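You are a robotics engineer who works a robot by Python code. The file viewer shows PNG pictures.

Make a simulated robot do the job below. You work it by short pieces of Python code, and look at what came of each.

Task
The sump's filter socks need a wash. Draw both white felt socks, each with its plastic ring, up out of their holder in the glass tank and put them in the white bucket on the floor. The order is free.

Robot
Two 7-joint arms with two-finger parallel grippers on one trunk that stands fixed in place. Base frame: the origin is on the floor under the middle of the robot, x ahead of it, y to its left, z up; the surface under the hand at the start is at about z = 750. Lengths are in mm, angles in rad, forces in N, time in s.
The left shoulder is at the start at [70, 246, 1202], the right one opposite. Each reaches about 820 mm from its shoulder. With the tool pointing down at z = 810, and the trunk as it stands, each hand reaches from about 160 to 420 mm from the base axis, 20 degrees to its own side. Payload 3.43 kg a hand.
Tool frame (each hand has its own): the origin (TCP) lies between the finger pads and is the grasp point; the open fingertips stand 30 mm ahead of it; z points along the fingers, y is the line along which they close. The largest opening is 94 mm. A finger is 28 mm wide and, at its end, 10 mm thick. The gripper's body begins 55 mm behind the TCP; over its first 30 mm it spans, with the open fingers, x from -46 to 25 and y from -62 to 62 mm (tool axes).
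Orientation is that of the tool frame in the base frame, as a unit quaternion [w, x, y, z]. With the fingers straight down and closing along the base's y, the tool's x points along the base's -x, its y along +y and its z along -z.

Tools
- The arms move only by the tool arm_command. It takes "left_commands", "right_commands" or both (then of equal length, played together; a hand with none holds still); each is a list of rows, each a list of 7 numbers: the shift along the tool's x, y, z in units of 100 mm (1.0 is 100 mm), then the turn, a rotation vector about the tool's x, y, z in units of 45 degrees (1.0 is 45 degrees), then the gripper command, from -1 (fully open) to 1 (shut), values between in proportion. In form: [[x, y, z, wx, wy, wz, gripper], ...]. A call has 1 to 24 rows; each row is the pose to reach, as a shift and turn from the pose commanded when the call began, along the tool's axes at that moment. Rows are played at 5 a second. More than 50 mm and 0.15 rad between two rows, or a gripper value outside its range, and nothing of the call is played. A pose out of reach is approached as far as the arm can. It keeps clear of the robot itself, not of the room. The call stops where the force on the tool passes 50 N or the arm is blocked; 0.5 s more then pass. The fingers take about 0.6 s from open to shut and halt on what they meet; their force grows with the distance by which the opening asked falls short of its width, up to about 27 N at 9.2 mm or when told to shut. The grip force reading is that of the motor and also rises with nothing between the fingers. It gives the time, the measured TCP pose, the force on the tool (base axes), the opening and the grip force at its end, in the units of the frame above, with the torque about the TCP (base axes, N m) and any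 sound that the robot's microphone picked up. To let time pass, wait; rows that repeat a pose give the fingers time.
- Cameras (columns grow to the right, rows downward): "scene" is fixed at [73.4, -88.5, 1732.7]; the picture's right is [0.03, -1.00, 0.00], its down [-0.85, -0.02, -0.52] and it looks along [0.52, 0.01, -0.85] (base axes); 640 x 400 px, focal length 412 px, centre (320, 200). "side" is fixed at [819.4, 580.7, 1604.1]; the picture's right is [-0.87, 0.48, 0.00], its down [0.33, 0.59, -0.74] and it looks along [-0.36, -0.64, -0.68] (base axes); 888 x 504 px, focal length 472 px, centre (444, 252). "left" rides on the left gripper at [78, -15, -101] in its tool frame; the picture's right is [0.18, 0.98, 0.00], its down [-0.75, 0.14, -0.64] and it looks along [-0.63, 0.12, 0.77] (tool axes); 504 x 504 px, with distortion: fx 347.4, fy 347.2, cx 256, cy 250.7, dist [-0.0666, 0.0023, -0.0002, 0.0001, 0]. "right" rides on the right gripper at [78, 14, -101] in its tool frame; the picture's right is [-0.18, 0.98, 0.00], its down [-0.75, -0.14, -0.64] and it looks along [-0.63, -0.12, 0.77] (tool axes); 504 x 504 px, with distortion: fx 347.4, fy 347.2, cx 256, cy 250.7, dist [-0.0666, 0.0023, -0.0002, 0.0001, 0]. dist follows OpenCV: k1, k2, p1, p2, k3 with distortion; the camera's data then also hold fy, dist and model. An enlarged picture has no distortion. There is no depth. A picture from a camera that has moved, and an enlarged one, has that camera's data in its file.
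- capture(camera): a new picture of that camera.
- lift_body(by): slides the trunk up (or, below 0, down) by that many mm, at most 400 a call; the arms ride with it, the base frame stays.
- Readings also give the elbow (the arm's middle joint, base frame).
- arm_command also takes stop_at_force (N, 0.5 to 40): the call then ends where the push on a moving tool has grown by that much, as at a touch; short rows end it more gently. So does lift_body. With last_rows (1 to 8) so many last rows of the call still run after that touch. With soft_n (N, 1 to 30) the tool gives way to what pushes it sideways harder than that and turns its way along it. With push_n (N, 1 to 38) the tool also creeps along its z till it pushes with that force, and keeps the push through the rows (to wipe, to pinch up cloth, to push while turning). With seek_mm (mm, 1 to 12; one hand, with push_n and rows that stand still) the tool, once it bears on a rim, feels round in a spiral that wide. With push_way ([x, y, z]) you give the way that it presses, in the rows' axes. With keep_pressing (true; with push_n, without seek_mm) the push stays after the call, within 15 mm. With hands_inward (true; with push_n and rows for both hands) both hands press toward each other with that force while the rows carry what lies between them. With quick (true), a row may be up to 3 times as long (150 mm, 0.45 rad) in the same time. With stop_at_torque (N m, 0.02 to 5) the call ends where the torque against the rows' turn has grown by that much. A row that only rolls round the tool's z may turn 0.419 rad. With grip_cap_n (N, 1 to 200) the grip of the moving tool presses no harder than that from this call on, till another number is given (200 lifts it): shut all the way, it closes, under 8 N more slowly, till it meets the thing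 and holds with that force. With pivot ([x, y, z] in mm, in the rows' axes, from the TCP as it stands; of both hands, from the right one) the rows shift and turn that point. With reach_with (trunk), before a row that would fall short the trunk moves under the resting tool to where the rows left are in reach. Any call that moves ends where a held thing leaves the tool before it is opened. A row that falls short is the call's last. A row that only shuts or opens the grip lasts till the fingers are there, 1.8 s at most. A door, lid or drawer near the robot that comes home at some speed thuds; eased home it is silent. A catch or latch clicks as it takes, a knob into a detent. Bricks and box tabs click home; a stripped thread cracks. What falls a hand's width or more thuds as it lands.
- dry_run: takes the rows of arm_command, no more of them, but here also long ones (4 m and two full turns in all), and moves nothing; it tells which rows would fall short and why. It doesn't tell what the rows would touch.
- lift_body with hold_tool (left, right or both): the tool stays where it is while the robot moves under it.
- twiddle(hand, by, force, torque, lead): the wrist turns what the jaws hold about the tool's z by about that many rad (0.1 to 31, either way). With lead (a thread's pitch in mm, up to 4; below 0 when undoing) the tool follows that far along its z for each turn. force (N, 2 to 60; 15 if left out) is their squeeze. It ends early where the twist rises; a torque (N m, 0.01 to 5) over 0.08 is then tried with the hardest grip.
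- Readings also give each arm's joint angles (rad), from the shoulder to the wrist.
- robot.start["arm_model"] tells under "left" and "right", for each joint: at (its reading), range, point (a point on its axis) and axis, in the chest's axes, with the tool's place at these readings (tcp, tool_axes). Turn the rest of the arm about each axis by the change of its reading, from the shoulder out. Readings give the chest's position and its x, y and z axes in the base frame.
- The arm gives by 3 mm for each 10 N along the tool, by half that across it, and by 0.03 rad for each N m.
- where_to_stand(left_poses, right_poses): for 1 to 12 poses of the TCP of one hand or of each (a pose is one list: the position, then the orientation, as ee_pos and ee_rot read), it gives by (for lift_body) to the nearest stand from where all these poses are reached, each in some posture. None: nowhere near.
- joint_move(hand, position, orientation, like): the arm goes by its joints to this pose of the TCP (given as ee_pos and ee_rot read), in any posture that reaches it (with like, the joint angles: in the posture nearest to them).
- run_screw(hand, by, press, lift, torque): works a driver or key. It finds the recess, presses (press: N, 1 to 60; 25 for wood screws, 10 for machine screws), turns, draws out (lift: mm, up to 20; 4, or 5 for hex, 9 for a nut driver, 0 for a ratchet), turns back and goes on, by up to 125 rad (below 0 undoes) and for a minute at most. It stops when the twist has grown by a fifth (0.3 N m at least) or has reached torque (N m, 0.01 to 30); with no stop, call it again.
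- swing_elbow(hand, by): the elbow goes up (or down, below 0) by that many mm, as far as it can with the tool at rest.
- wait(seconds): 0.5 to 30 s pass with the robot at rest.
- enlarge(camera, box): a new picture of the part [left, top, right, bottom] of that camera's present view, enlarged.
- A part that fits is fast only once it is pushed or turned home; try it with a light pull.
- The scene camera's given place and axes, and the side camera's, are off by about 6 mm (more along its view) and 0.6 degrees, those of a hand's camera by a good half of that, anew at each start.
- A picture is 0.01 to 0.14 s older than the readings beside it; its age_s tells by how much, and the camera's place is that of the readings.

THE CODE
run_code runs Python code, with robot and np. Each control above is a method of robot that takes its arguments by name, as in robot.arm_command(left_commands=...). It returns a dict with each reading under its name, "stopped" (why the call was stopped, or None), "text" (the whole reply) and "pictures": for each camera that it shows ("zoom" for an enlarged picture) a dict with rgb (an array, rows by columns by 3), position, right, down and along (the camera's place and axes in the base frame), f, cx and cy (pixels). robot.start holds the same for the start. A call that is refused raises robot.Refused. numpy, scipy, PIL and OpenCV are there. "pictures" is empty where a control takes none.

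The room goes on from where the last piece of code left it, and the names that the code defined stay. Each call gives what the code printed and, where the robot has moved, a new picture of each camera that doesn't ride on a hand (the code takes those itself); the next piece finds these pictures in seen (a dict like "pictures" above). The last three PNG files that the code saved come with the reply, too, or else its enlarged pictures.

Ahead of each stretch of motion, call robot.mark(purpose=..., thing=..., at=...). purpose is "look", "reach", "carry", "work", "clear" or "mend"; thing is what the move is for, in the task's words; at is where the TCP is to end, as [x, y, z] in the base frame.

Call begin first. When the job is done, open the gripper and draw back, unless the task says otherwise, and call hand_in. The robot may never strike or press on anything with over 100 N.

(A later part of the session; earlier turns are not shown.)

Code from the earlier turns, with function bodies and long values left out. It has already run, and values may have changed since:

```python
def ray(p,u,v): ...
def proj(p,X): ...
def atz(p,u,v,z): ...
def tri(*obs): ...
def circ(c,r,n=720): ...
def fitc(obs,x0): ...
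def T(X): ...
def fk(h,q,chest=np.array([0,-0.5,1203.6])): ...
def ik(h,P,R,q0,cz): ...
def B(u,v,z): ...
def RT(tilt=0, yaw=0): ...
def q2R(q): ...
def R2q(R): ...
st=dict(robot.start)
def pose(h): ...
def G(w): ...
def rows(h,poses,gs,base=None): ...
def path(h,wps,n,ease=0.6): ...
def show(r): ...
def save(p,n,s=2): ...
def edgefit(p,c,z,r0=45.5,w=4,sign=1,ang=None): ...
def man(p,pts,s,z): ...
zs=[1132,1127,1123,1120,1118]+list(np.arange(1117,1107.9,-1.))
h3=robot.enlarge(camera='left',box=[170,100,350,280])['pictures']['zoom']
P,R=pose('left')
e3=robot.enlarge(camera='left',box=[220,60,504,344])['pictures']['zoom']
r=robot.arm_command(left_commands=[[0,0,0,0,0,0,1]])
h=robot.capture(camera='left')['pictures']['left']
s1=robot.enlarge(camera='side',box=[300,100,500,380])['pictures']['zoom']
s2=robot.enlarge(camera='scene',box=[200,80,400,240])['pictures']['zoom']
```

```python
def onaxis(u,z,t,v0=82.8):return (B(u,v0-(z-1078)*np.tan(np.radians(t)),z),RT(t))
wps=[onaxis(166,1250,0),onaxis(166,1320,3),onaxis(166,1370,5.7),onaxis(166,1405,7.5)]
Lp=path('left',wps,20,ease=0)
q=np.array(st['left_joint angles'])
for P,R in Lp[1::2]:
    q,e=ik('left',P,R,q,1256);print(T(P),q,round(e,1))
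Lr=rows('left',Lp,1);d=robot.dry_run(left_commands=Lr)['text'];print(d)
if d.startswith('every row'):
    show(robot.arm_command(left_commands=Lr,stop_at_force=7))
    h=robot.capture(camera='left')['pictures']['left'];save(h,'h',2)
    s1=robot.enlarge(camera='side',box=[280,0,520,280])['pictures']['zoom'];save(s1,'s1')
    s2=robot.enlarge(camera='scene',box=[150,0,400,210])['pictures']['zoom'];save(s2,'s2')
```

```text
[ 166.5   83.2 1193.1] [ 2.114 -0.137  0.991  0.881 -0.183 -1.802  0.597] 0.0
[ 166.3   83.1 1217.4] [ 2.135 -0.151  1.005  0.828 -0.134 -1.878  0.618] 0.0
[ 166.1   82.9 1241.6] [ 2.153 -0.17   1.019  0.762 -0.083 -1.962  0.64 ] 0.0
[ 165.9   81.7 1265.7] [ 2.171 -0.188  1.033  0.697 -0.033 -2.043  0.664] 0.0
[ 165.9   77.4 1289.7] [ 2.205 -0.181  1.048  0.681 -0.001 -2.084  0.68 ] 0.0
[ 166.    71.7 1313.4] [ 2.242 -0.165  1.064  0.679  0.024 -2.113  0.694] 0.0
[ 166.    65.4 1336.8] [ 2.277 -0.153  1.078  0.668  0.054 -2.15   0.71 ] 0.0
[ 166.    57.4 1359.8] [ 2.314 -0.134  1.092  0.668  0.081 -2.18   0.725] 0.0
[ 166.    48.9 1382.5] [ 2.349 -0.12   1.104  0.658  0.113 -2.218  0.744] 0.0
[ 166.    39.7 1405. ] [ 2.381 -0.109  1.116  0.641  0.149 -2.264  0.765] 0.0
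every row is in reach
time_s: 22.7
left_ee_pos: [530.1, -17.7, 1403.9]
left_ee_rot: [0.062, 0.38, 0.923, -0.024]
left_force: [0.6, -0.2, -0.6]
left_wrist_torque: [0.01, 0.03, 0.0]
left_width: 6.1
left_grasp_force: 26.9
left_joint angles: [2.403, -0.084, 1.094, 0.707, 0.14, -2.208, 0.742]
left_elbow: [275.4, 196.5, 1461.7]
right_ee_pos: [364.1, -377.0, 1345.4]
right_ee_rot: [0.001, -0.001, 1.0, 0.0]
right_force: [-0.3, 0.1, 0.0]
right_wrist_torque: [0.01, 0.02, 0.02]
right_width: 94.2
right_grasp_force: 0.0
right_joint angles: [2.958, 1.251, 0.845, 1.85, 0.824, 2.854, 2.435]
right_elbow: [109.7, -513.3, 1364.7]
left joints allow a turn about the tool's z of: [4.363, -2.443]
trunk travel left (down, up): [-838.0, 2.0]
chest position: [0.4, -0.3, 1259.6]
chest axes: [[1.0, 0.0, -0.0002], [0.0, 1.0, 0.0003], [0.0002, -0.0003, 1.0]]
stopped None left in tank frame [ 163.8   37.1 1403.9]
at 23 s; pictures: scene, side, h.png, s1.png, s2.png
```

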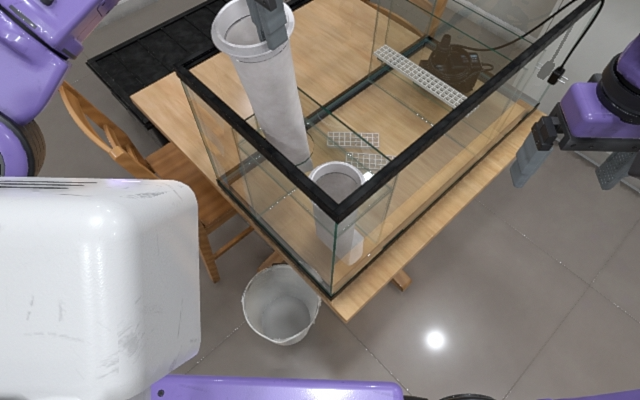

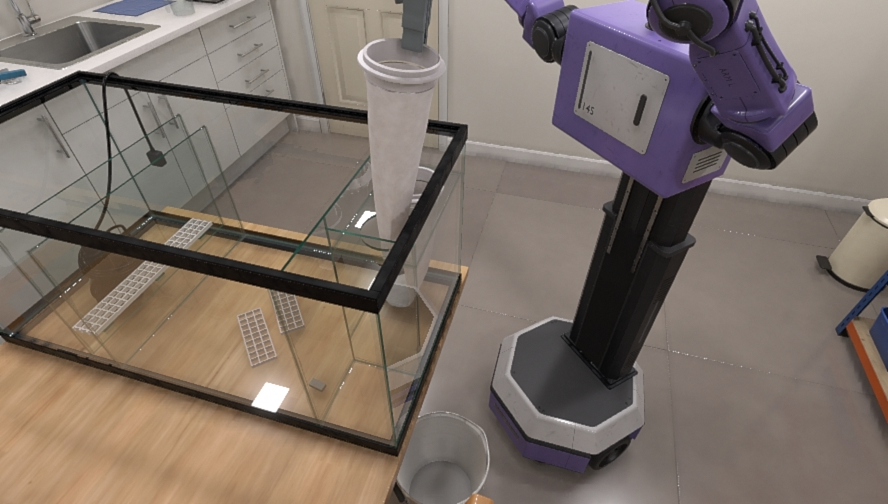

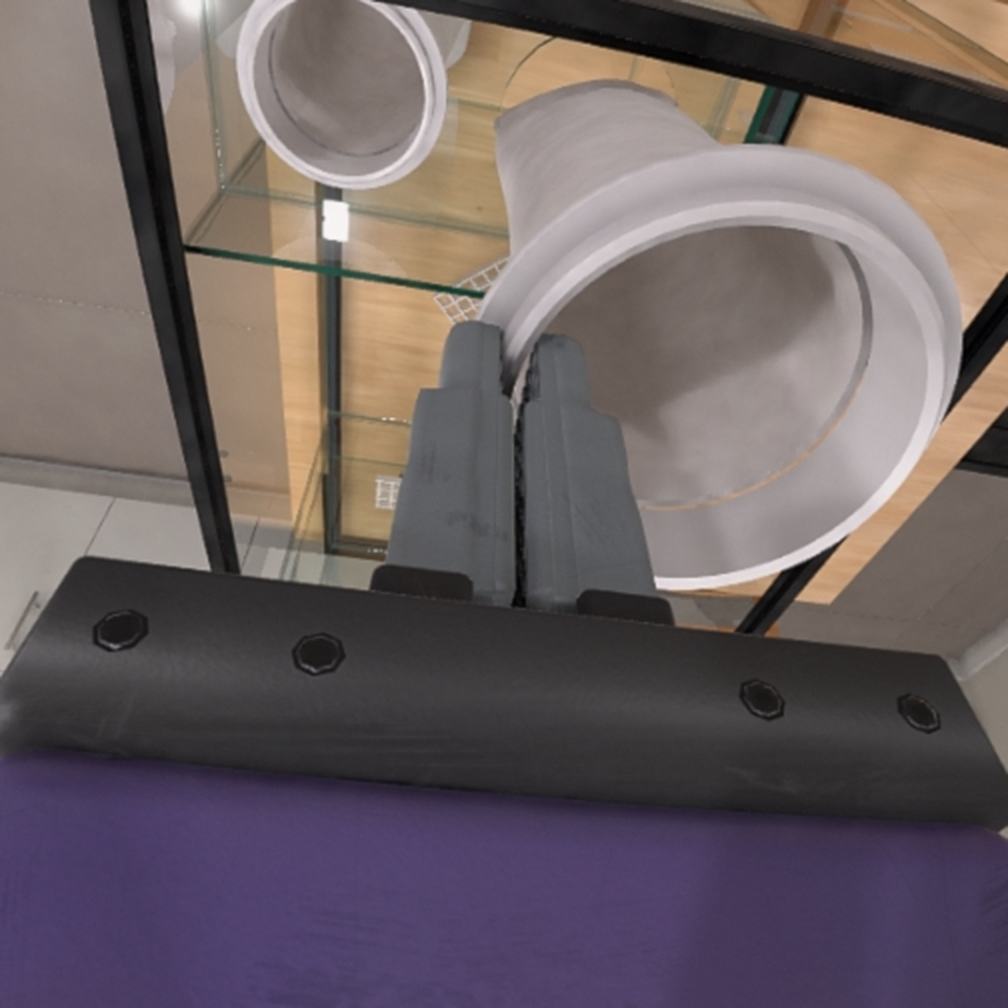

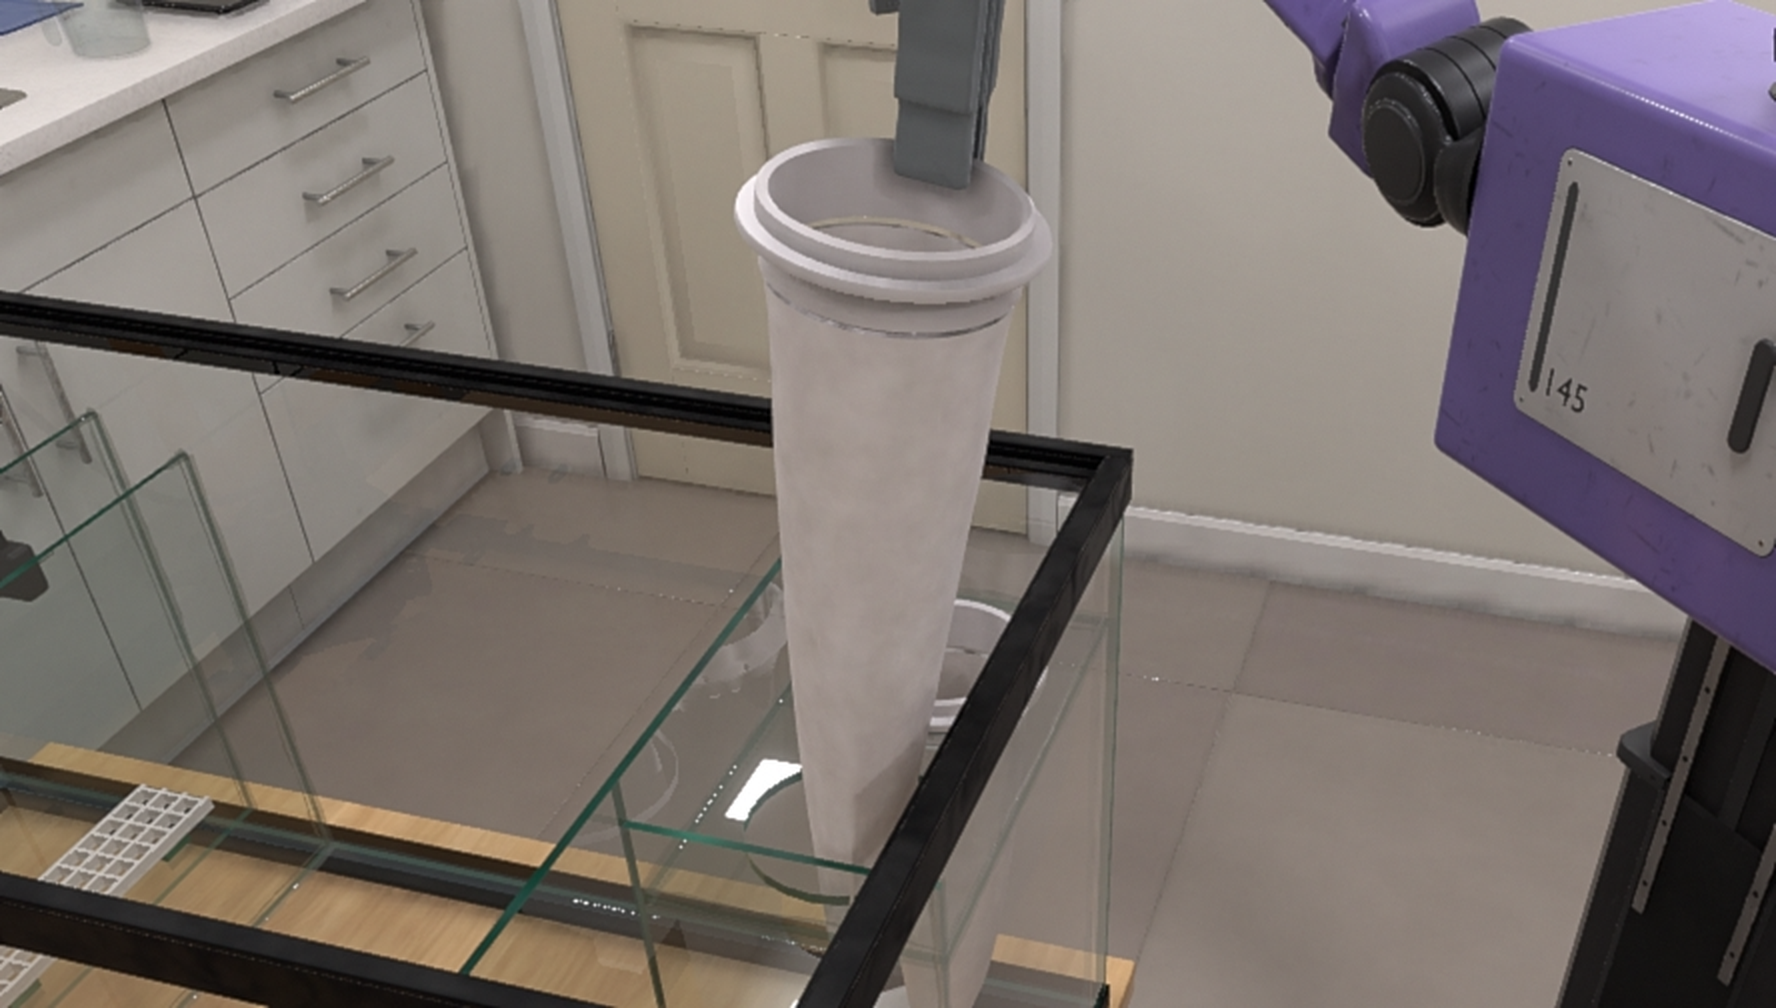

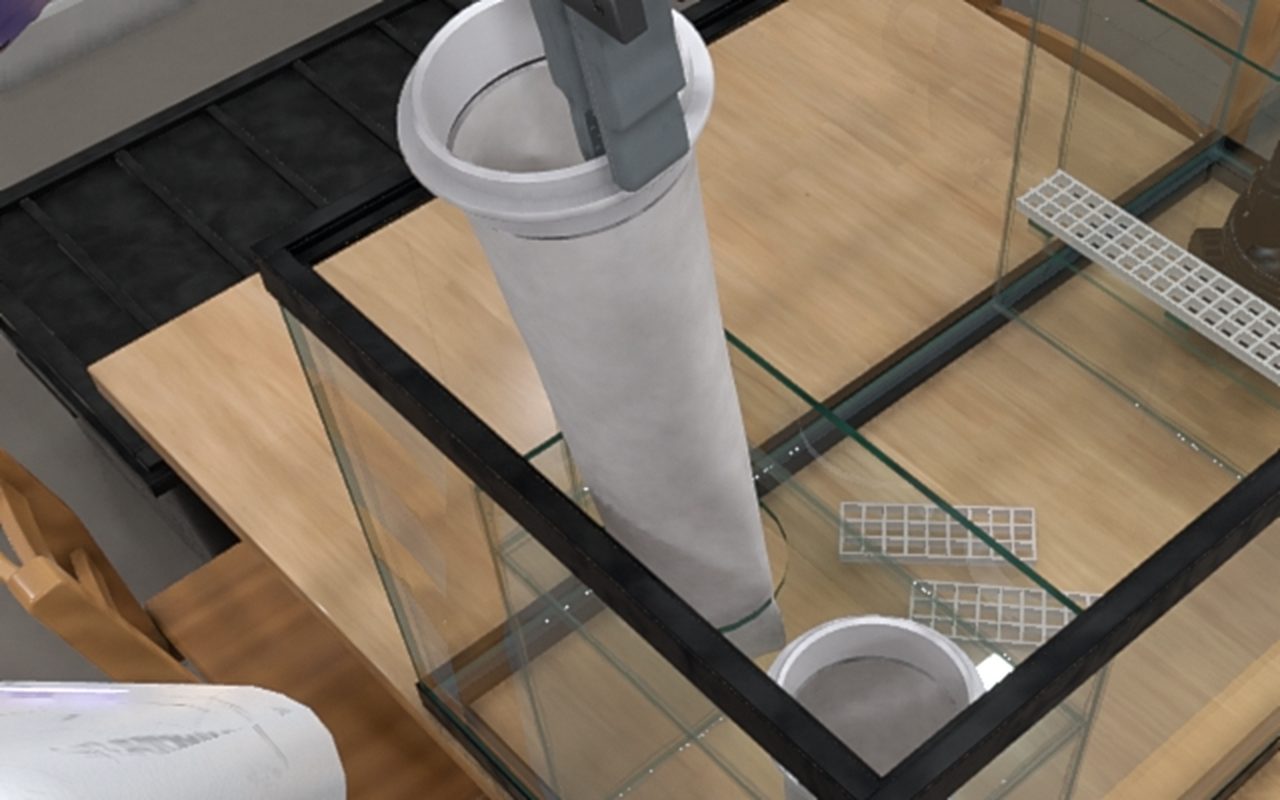

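```python
X,e=tri((s2,785/2,643/2),(h,496/2,122/2));print(T(X),e)
P,R=pose('left');print(R.T@(X-P))
ha=robot.enlarge(camera='left',box=[220,0,380,160])['pictures']['zoom'];save(ha,'h')
s1=robot.enlarge(camera='side',box=[330,190,460,320])['pictures']['zoom'];save(s1,'s1')
s2=robot.enlarge(camera='scene',box=[235,115,345,195])['pictures']['zoom'];save(s2,'s2')
```

```text
[ 157.9   94.8 1050.5] [1.1, 1.1]
[-10.309  -6.842 357.928]
at 23 s; pictures: h.png, s1.png, s2.png
```

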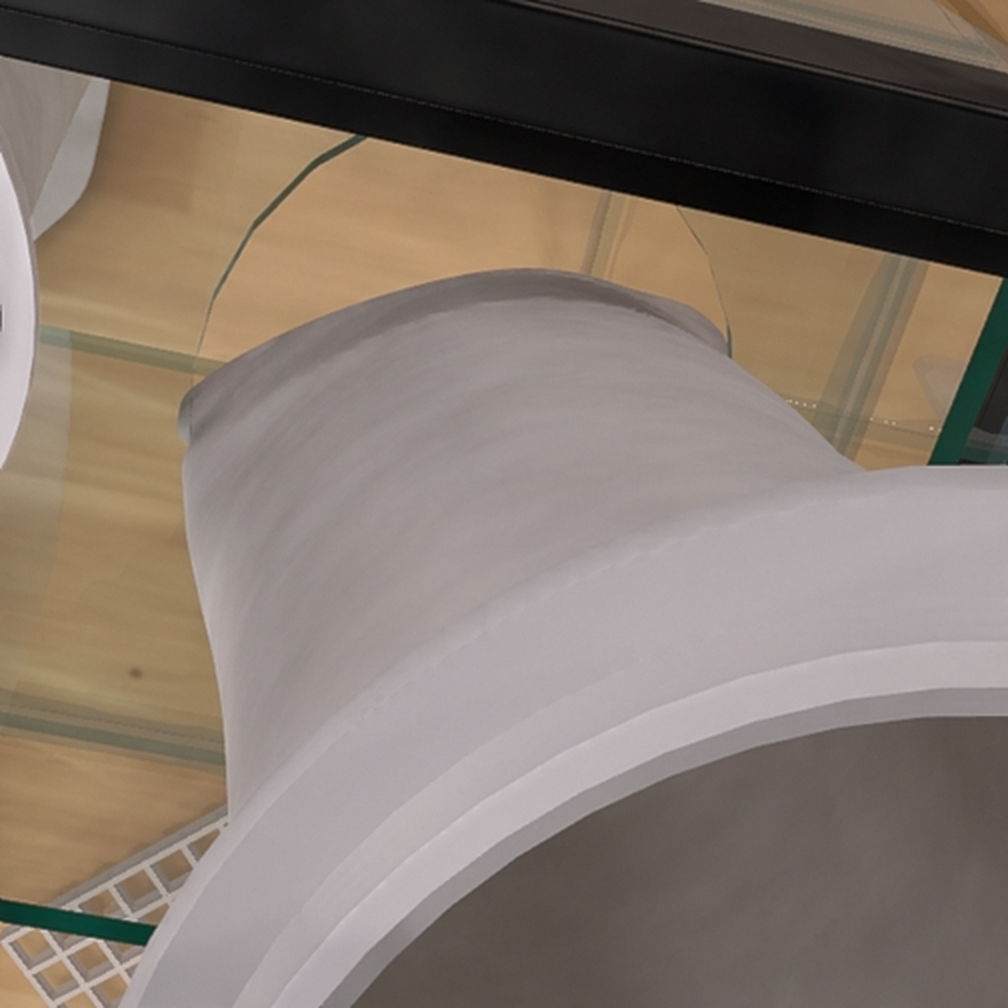

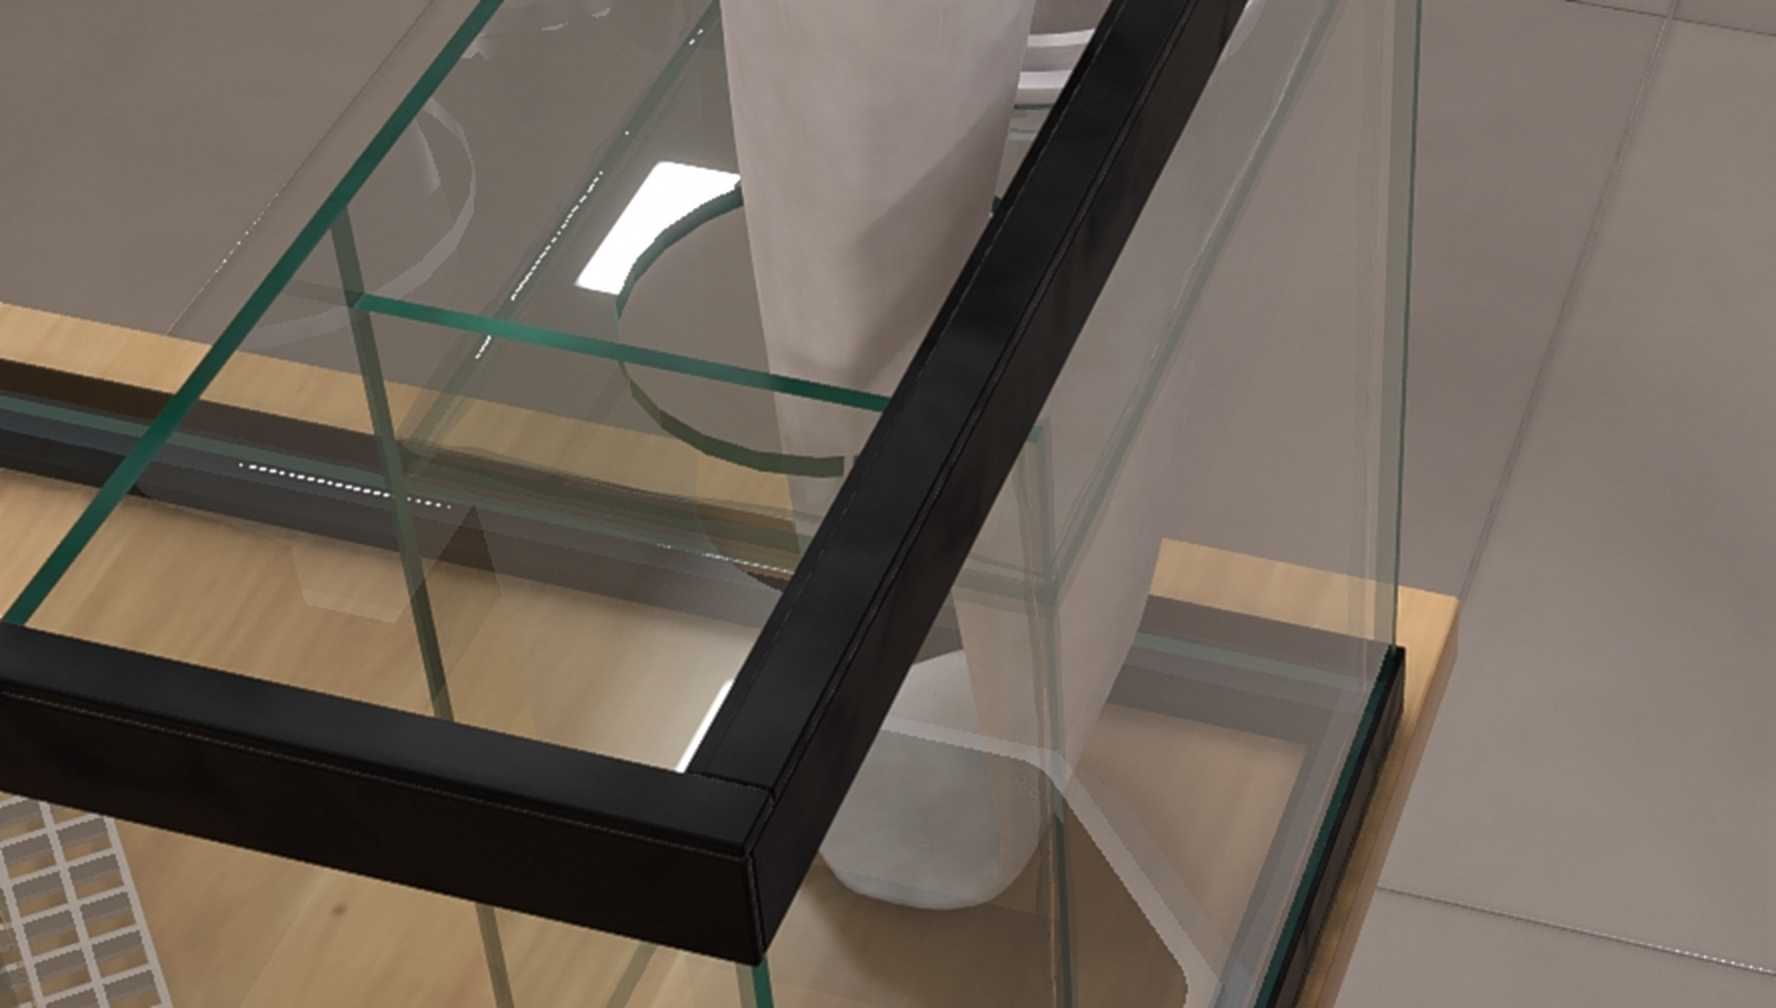

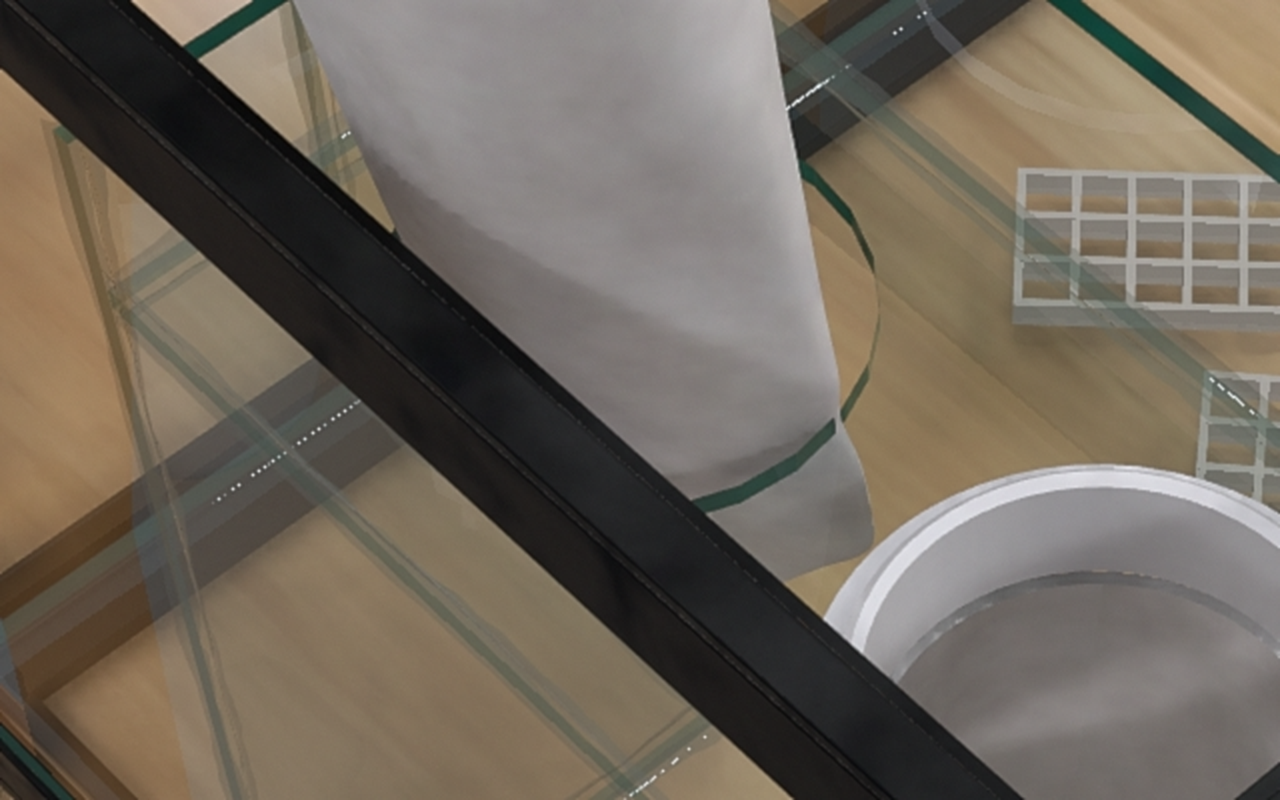

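```python
wps=[(B(165,17,1445),RT(10)),(B(161,-25,1510),RT(16.5)),(B(155,-80,1570),RT(23))]
Lp=path('left',wps,14,ease=0.5)
q=np.array(st['left_joint angles'])
for P,R in Lp[1::2]:
    q,e=ik('left',P,R,q,1259);print(T(P),q,round(e,1))
for P,R in [(B(155,-140,1570),RT(17)),(B(160,-170,1555),RT(12)),(B(165,-170,1500),RT(6)),(B(165,-150,1400),RT(0)),(B(165,-130,1200),RT(0)),(B(165,-130,1000),RT(0)),(B(165,-130,800),RT(0))]:
    q,e=ik('left',P,R,q,1259);print(T(P),q,round(e,1),T(fk('left',q)[2][3]))
Lr=rows('left',Lp,1);d=robot.dry_run(left_commands=Lr)['text'];print(d)
if d.startswith('every row'):
    robot.mark(purpose='work',thing='far filter sock: draw it up out of the holder',at=[float(x) for x in wps[-1][0]])
    show(robot.arm_command(left_commands=Lr))
    h=robot.capture(camera='left')['pictures']['left'];save(h,'h',2)
    s1=robot.enlarge(camera='side',box=[280,0,520,280])['pictures']['zoom'];save(s1,'s1')
    s2=robot.enlarge(camera='scene',box=[100,0,400,210])['pictures']['zoom'];save(s2,'s2')
```

```text
[ 164.6   28.6 1422.4] [ 2.43  -0.072  1.102  0.695  0.17  -2.245  0.76 ] 0.0
[ 165.    15.2 1448.3] [ 2.472 -0.047  1.115  0.689  0.205 -2.284  0.781] 0.0
[ 163.6   -2.7 1478.1] [ 2.529 -0.001  1.132  0.715  0.223 -2.293  0.792] 0.0
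[ 161.2  -23.4 1507.9] [ 2.592  0.055  1.15   0.753  0.232 -2.288  0.799] 0.0
[ 158.9  -45.2 1534.5] [ 2.648  0.105  1.165  0.781  0.248 -2.296  0.811] 0.0
[ 156.7  -65.3 1555.9] [ 2.695  0.149  1.176  0.805  0.264 -2.305  0.824] 0.0
[ 155.  -80. 1570.] [ 2.728  0.179  1.183  0.82   0.276 -2.314  0.835] 0.0
[ 155. -140. 1570.] [ 2.836  0.284  1.113  0.964  0.48  -2.502  0.971] 0.0 [ 136.  -444.6 1471.9]
[ 160. -170. 1555.] [ 2.892  0.347  1.051  1.081  0.585 -2.593  1.034] 0.0 [ 139.  -468.2 1472.4]
[ 165. -170. 1500.] [ 2.857  0.428  1.063  1.295  0.46  -2.488  1.007] 0.0 [ 159.9 -478.9 1462.8]
[ 165. -150. 1400.] [ 2.724  0.501  1.098  1.572  0.182 -2.225  0.936] 0.0 [ 194.4 -471.4 1442. ]
[ 165. -130. 1200.] [ 2.409  0.61   1.071  1.978 -0.442 -1.648  0.846] 0.0 [ 256.2 -449.7 1381.7]
[ 165. -130. 1000.] [ 2.011  0.547  0.913  2.043 -1.054 -1.229  0.882] 0.0 [ 290.7 -395.  1297.9]
[ 165. -130.  800.] [ 1.533  0.362  0.794  1.694 -1.497 -0.927  0.881] 0.0 [ 281.2 -336.5 1172.5]
every row is in reach
time_s: 26.2
left_ee_pos: [441.6, 59.5, 1569.0]
left_ee_rot: [0.183, 0.371, 0.907, -0.074]
left_force: [-0.1, 0.2, -0.9]
left_wrist_torque: [0.02, 0.05, 0.02]
left_width: 6.1
left_grasp_force: 27.3
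left_joint angles: [2.73, 0.169, 1.173, 0.801, 0.293, -2.33, 0.841]
left_elbow: [197.9, 263.9, 1521.9]
right_ee_pos: [364.2, -376.9, 1345.4]
right_ee_rot: [0.001, -0.001, 1.0, 0.0]
right_force: [0.1, -0.5, 0.0]
right_wrist_torque: [0.02, 0.04, 0.02]
right_width: 94.2
right_grasp_force: 0.1
right_joint angles: [2.96, 1.25, 0.845, 1.848, 0.824, 2.855, 2.433]
right_elbow: [109.7, -513.3, 1364.7]
left joints allow a turn about the tool's z of: [4.363, -2.443]
trunk travel left (down, up): [-838.0, 2.0]
chest position: [0.6, -0.2, 1259.1]
chest axes: [[1.0, 0.0, -0.0003], [0.0, 1.0, 0.0002], [0.0003, -0.0002, 1.0]]
stopped None left in tank frame [ 156.4  -80.1 1569. ]
at 26 s; pictures: scene, side, h.png, s1.png, s2.png
```

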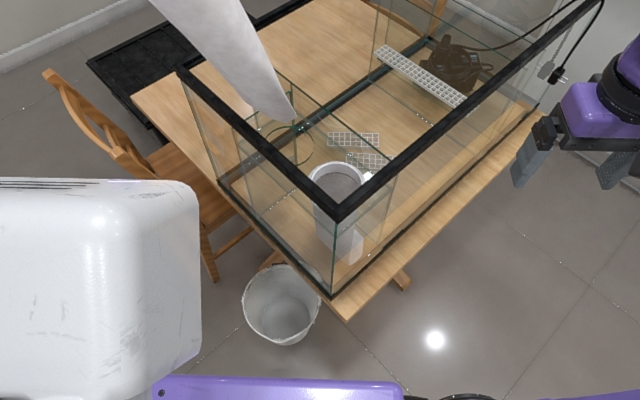

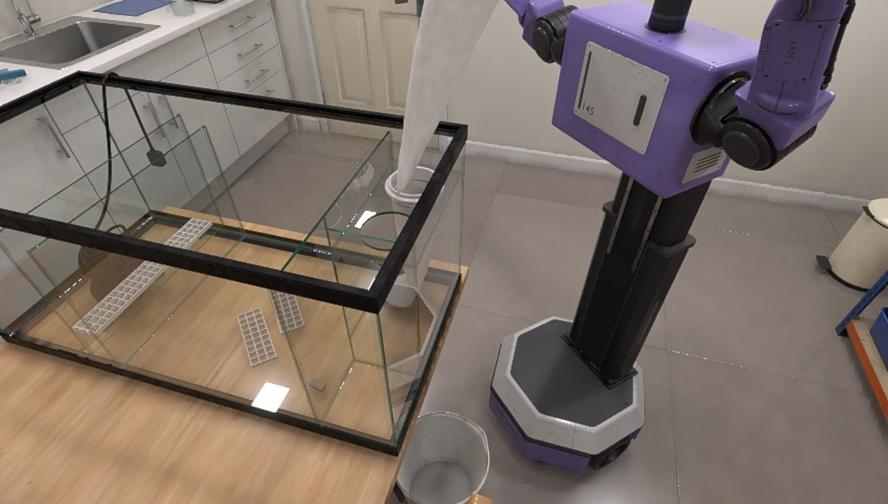

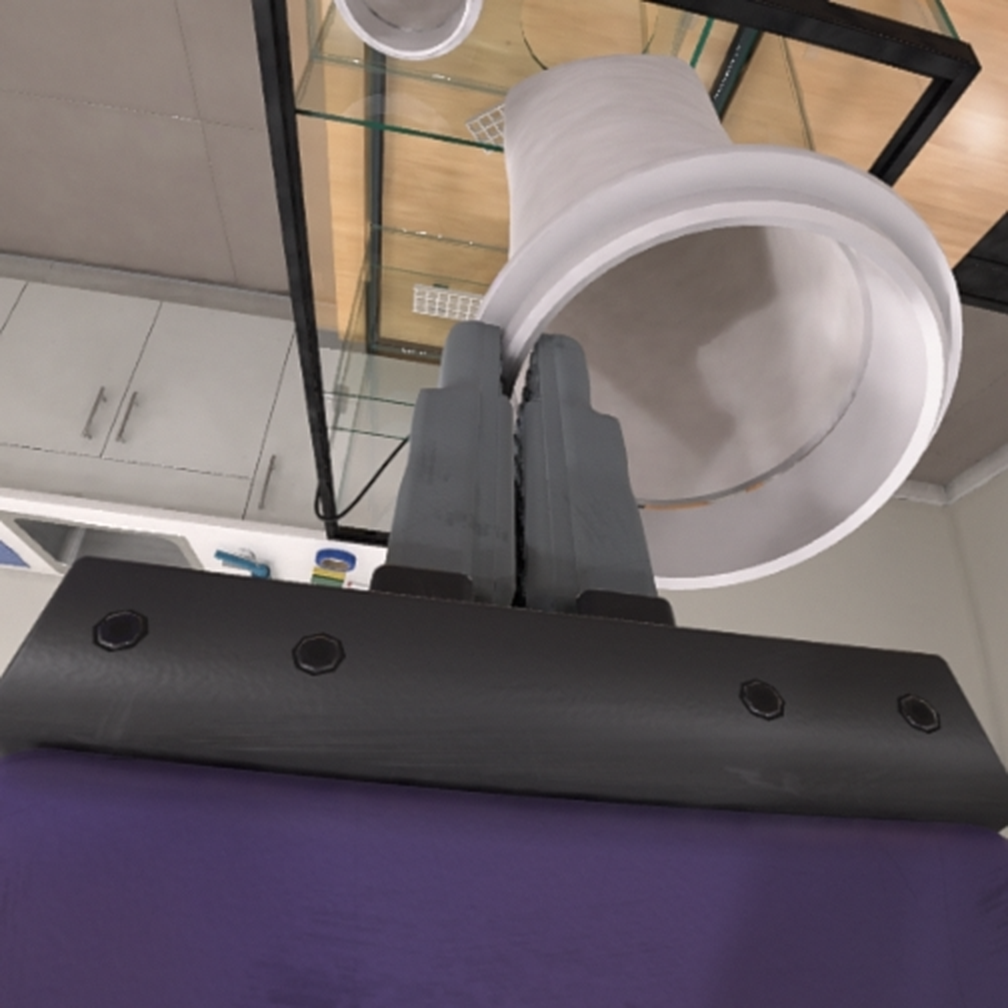

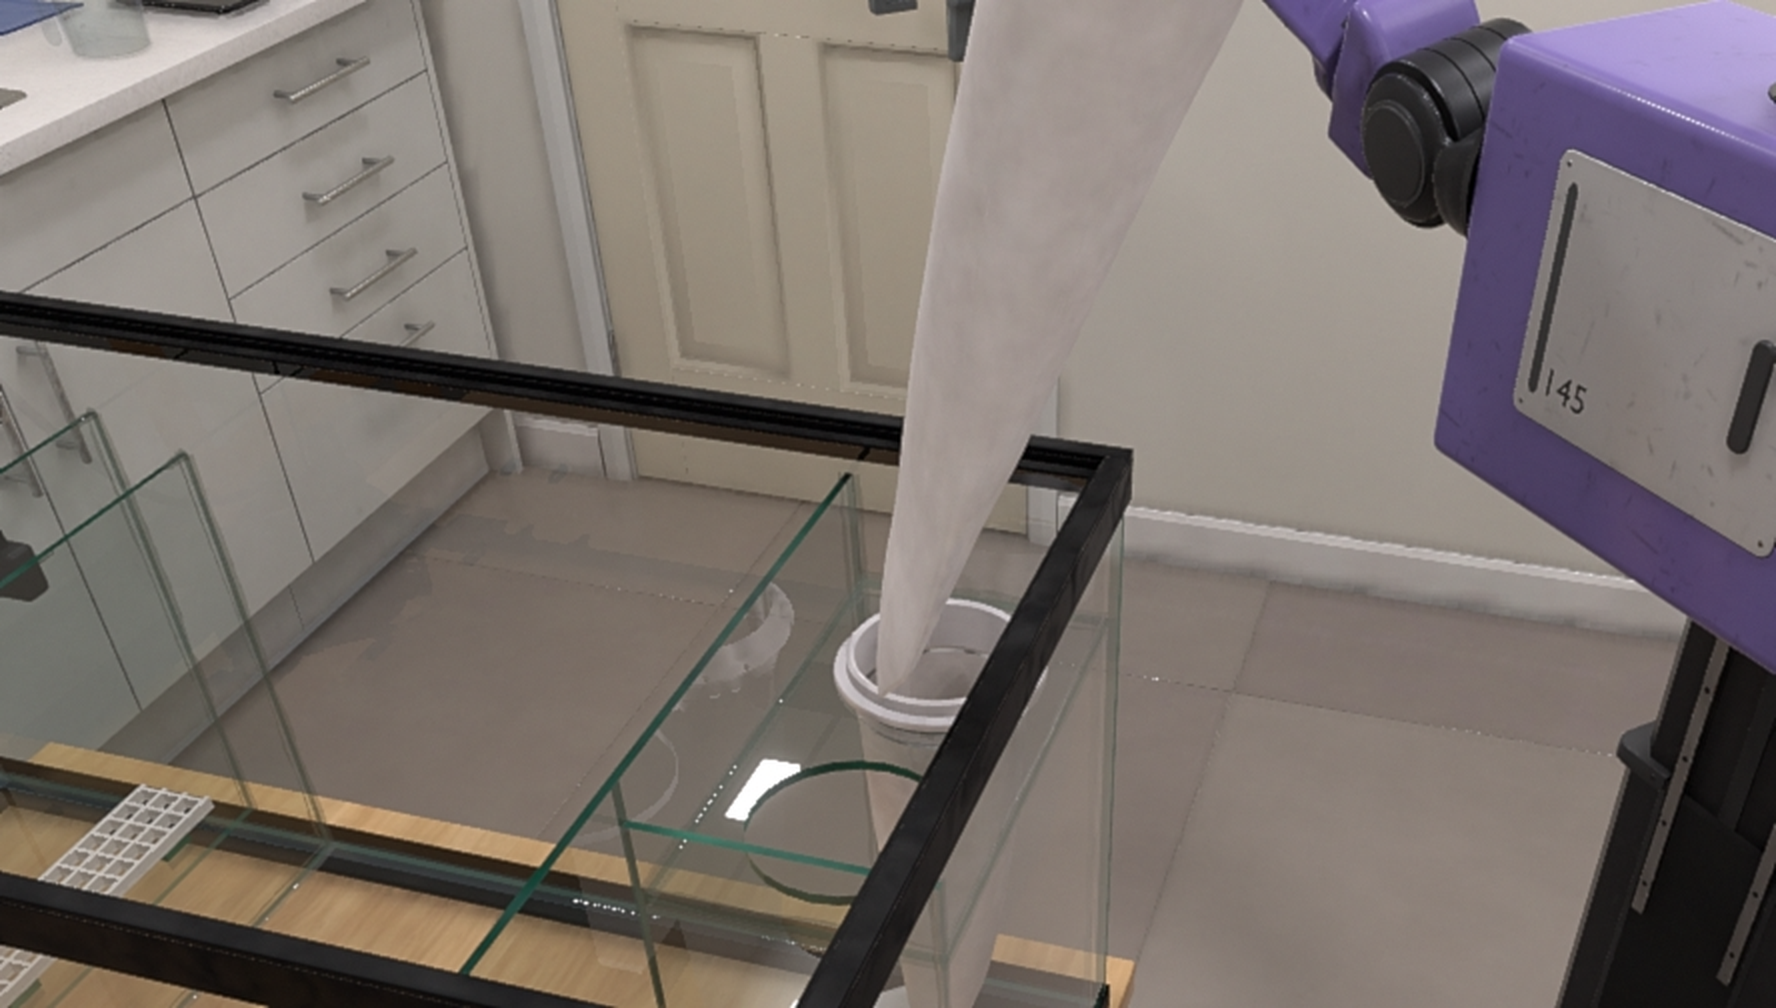

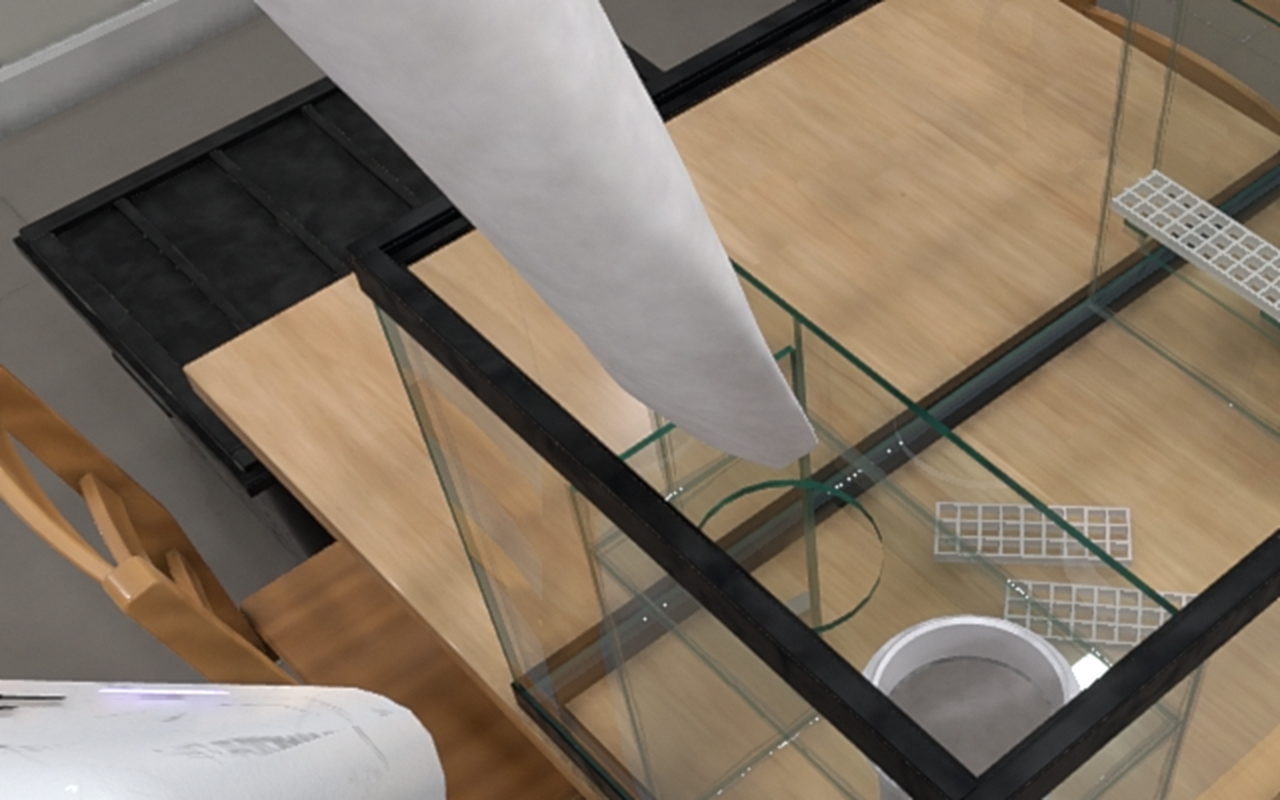

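```python
X,e=tri((s2,630/2,395/2),(s1,885/2,693/2));print('end',T(X),e)
wps=[(B(157,-140,1572),RT(18)),(B(163,-168,1545),RT(12)),(B(172,-160,1450),RT(7)),(B(190,-120,1240),RT(4))]
Lp=path('left',wps,18,ease=0.7)
Lr=rows('left',Lp,1);d=robot.dry_run(left_commands=Lr)['text'];print(d)
q=np.array(st['left_joint angles'])
for P,R in Lp:
    q,e=ik('left',P,R,q,1259)
print([list(T(P+R@np.array([15,46,365]))[1:]) for P,R in Lp[:10]])
for P,R in [(B(205,-95,620),RT(12)),(B(211,-85,400),RT(12)),(B(211,-45,220),RT(5)),(B(211,-45,180),RT(10))]:
    q,e=ik('left',P,R,q,719);print(T(P),q,round(e,1))
if d.startswith('every row') and X[2]>1200:
    robot.mark(purpose='carry',thing='far filter sock to the white bucket',at=[float(x) for x in B(211,-45,220)])
    show(robot.arm_command(left_commands=Lr))
```

```text
end [ 263.4   37.1 1198.7] [1.8, 1.8]
every row is in reach
[[np.float64(34.0), np.float64(1227.0)], [np.float64(13.3), np.float64(1226.1)], [np.float64(-14.1), np.float64(1223.6)], [np.float64(-47.0), np.float64(1219.1)], [np.float64(-94.3), np.float64(1196.3)], [np.float64(-114.4), np.float64(1170.0)], [np.float64(-123.8), np.float64(1140.1)], [np.float64(-128.8), np.float64(1107.6)], [np.float64(-130.8), np.float64(1076.2)], [np.float64(-131.3), np.float64(1045.7)]]
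[205. -95. 620.] [ 2.264  0.704  1.068  1.979 -0.777 -1.383  0.726] 0.0
[211. -85. 400.] [ 1.808  0.585  0.913  1.878 -1.388 -0.966  0.763] 0.0
[211. -45. 220.] [ 1.33   0.223  0.922  1.203 -1.362 -0.876  0.529] 0.0
[211. -45. 180.] [ 1.232  0.206  0.907  1.112 -1.479 -0.707  0.49 ] 0.0
at 26 s; pictures: scene, side
```

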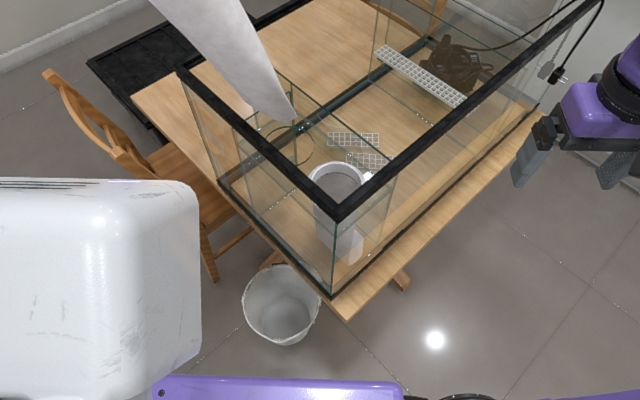

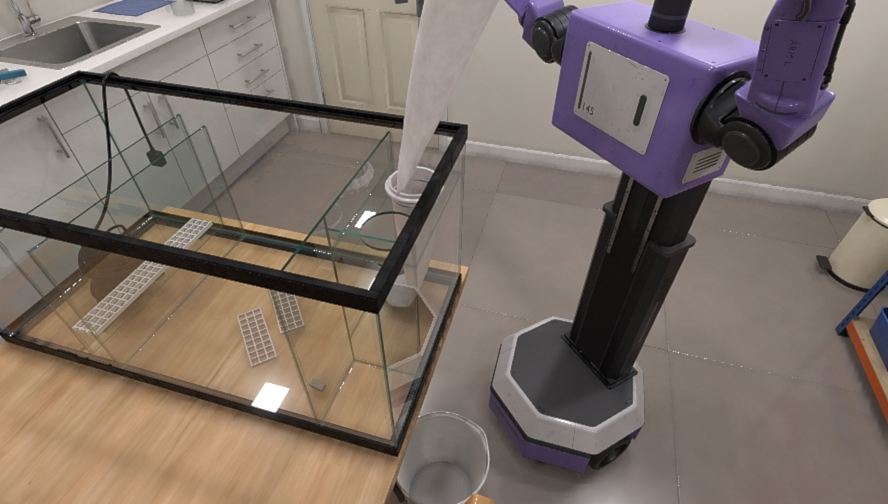

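```python
wps=[(B(157,-135,1580),RT(19)),(B(163,-165,1555),RT(13)),(B(172,-160,1455),RT(7)),(B(190,-120,1250),RT(4))]
Lp=path('left',wps,18,ease=0.7)
Lr=rows('left',Lp,1);d=robot.dry_run(left_commands=Lr)['text'];print(d)
if d.startswith('every row'):
    robot.mark(purpose='carry',thing='far filter sock to the white bucket',at=[float(x) for x in B(211,-45,220)])
    show(robot.arm_command(left_commands=Lr))
    hr=robot.capture(camera='right')['pictures']['right'];save(hr,'hr',2)
    h=robot.capture(camera='left')['pictures']['left'];save(h,'h',2)
```

```text
every row is in reach
time_s: 30.3
left_ee_pos: [436.9, 108.1, 1251.1]
left_ee_rot: [0.036, 0.381, 0.924, -0.018]
left_force: [-1.3, 0.4, -0.3]
left_wrist_torque: [-0.01, 0.04, -0.01]
left_width: 6.1
left_grasp_force: 27.1
left_joint angles: [2.414, 0.656, 1.155, 1.873, -0.393, -1.756, 0.824]
left_elbow: [241.4, 400.3, 1433.7]
right_ee_pos: [364.1, -376.8, 1345.4]
right_ee_rot: [0.001, -0.001, 1.0, 0.0]
right_force: [0.1, 0.2, 0.3]
right_wrist_torque: [0.02, 0.03, 0.01]
right_width: 94.2
right_grasp_force: 0.1
right_joint angles: [2.958, 1.251, 0.845, 1.85, 0.824, 2.854, 2.435]
right_elbow: [109.7, -513.3, 1364.7]
left joints allow a turn about the tool's z of: [4.712, -2.793]
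trunk travel left (down, up): [-838.0, 2.0]
chest position: [0.4, -0.1, 1259.6]
chest axes: [[1.0, 0.0, -0.0001], [0.0, 1.0, 0.0001], [0.0001, -0.0001, 1.0]]
stopped None left in tank frame [ 187.6 -117.6 1251.1]
at 31 s; pictures: scene, side, hr.png, h.png
```

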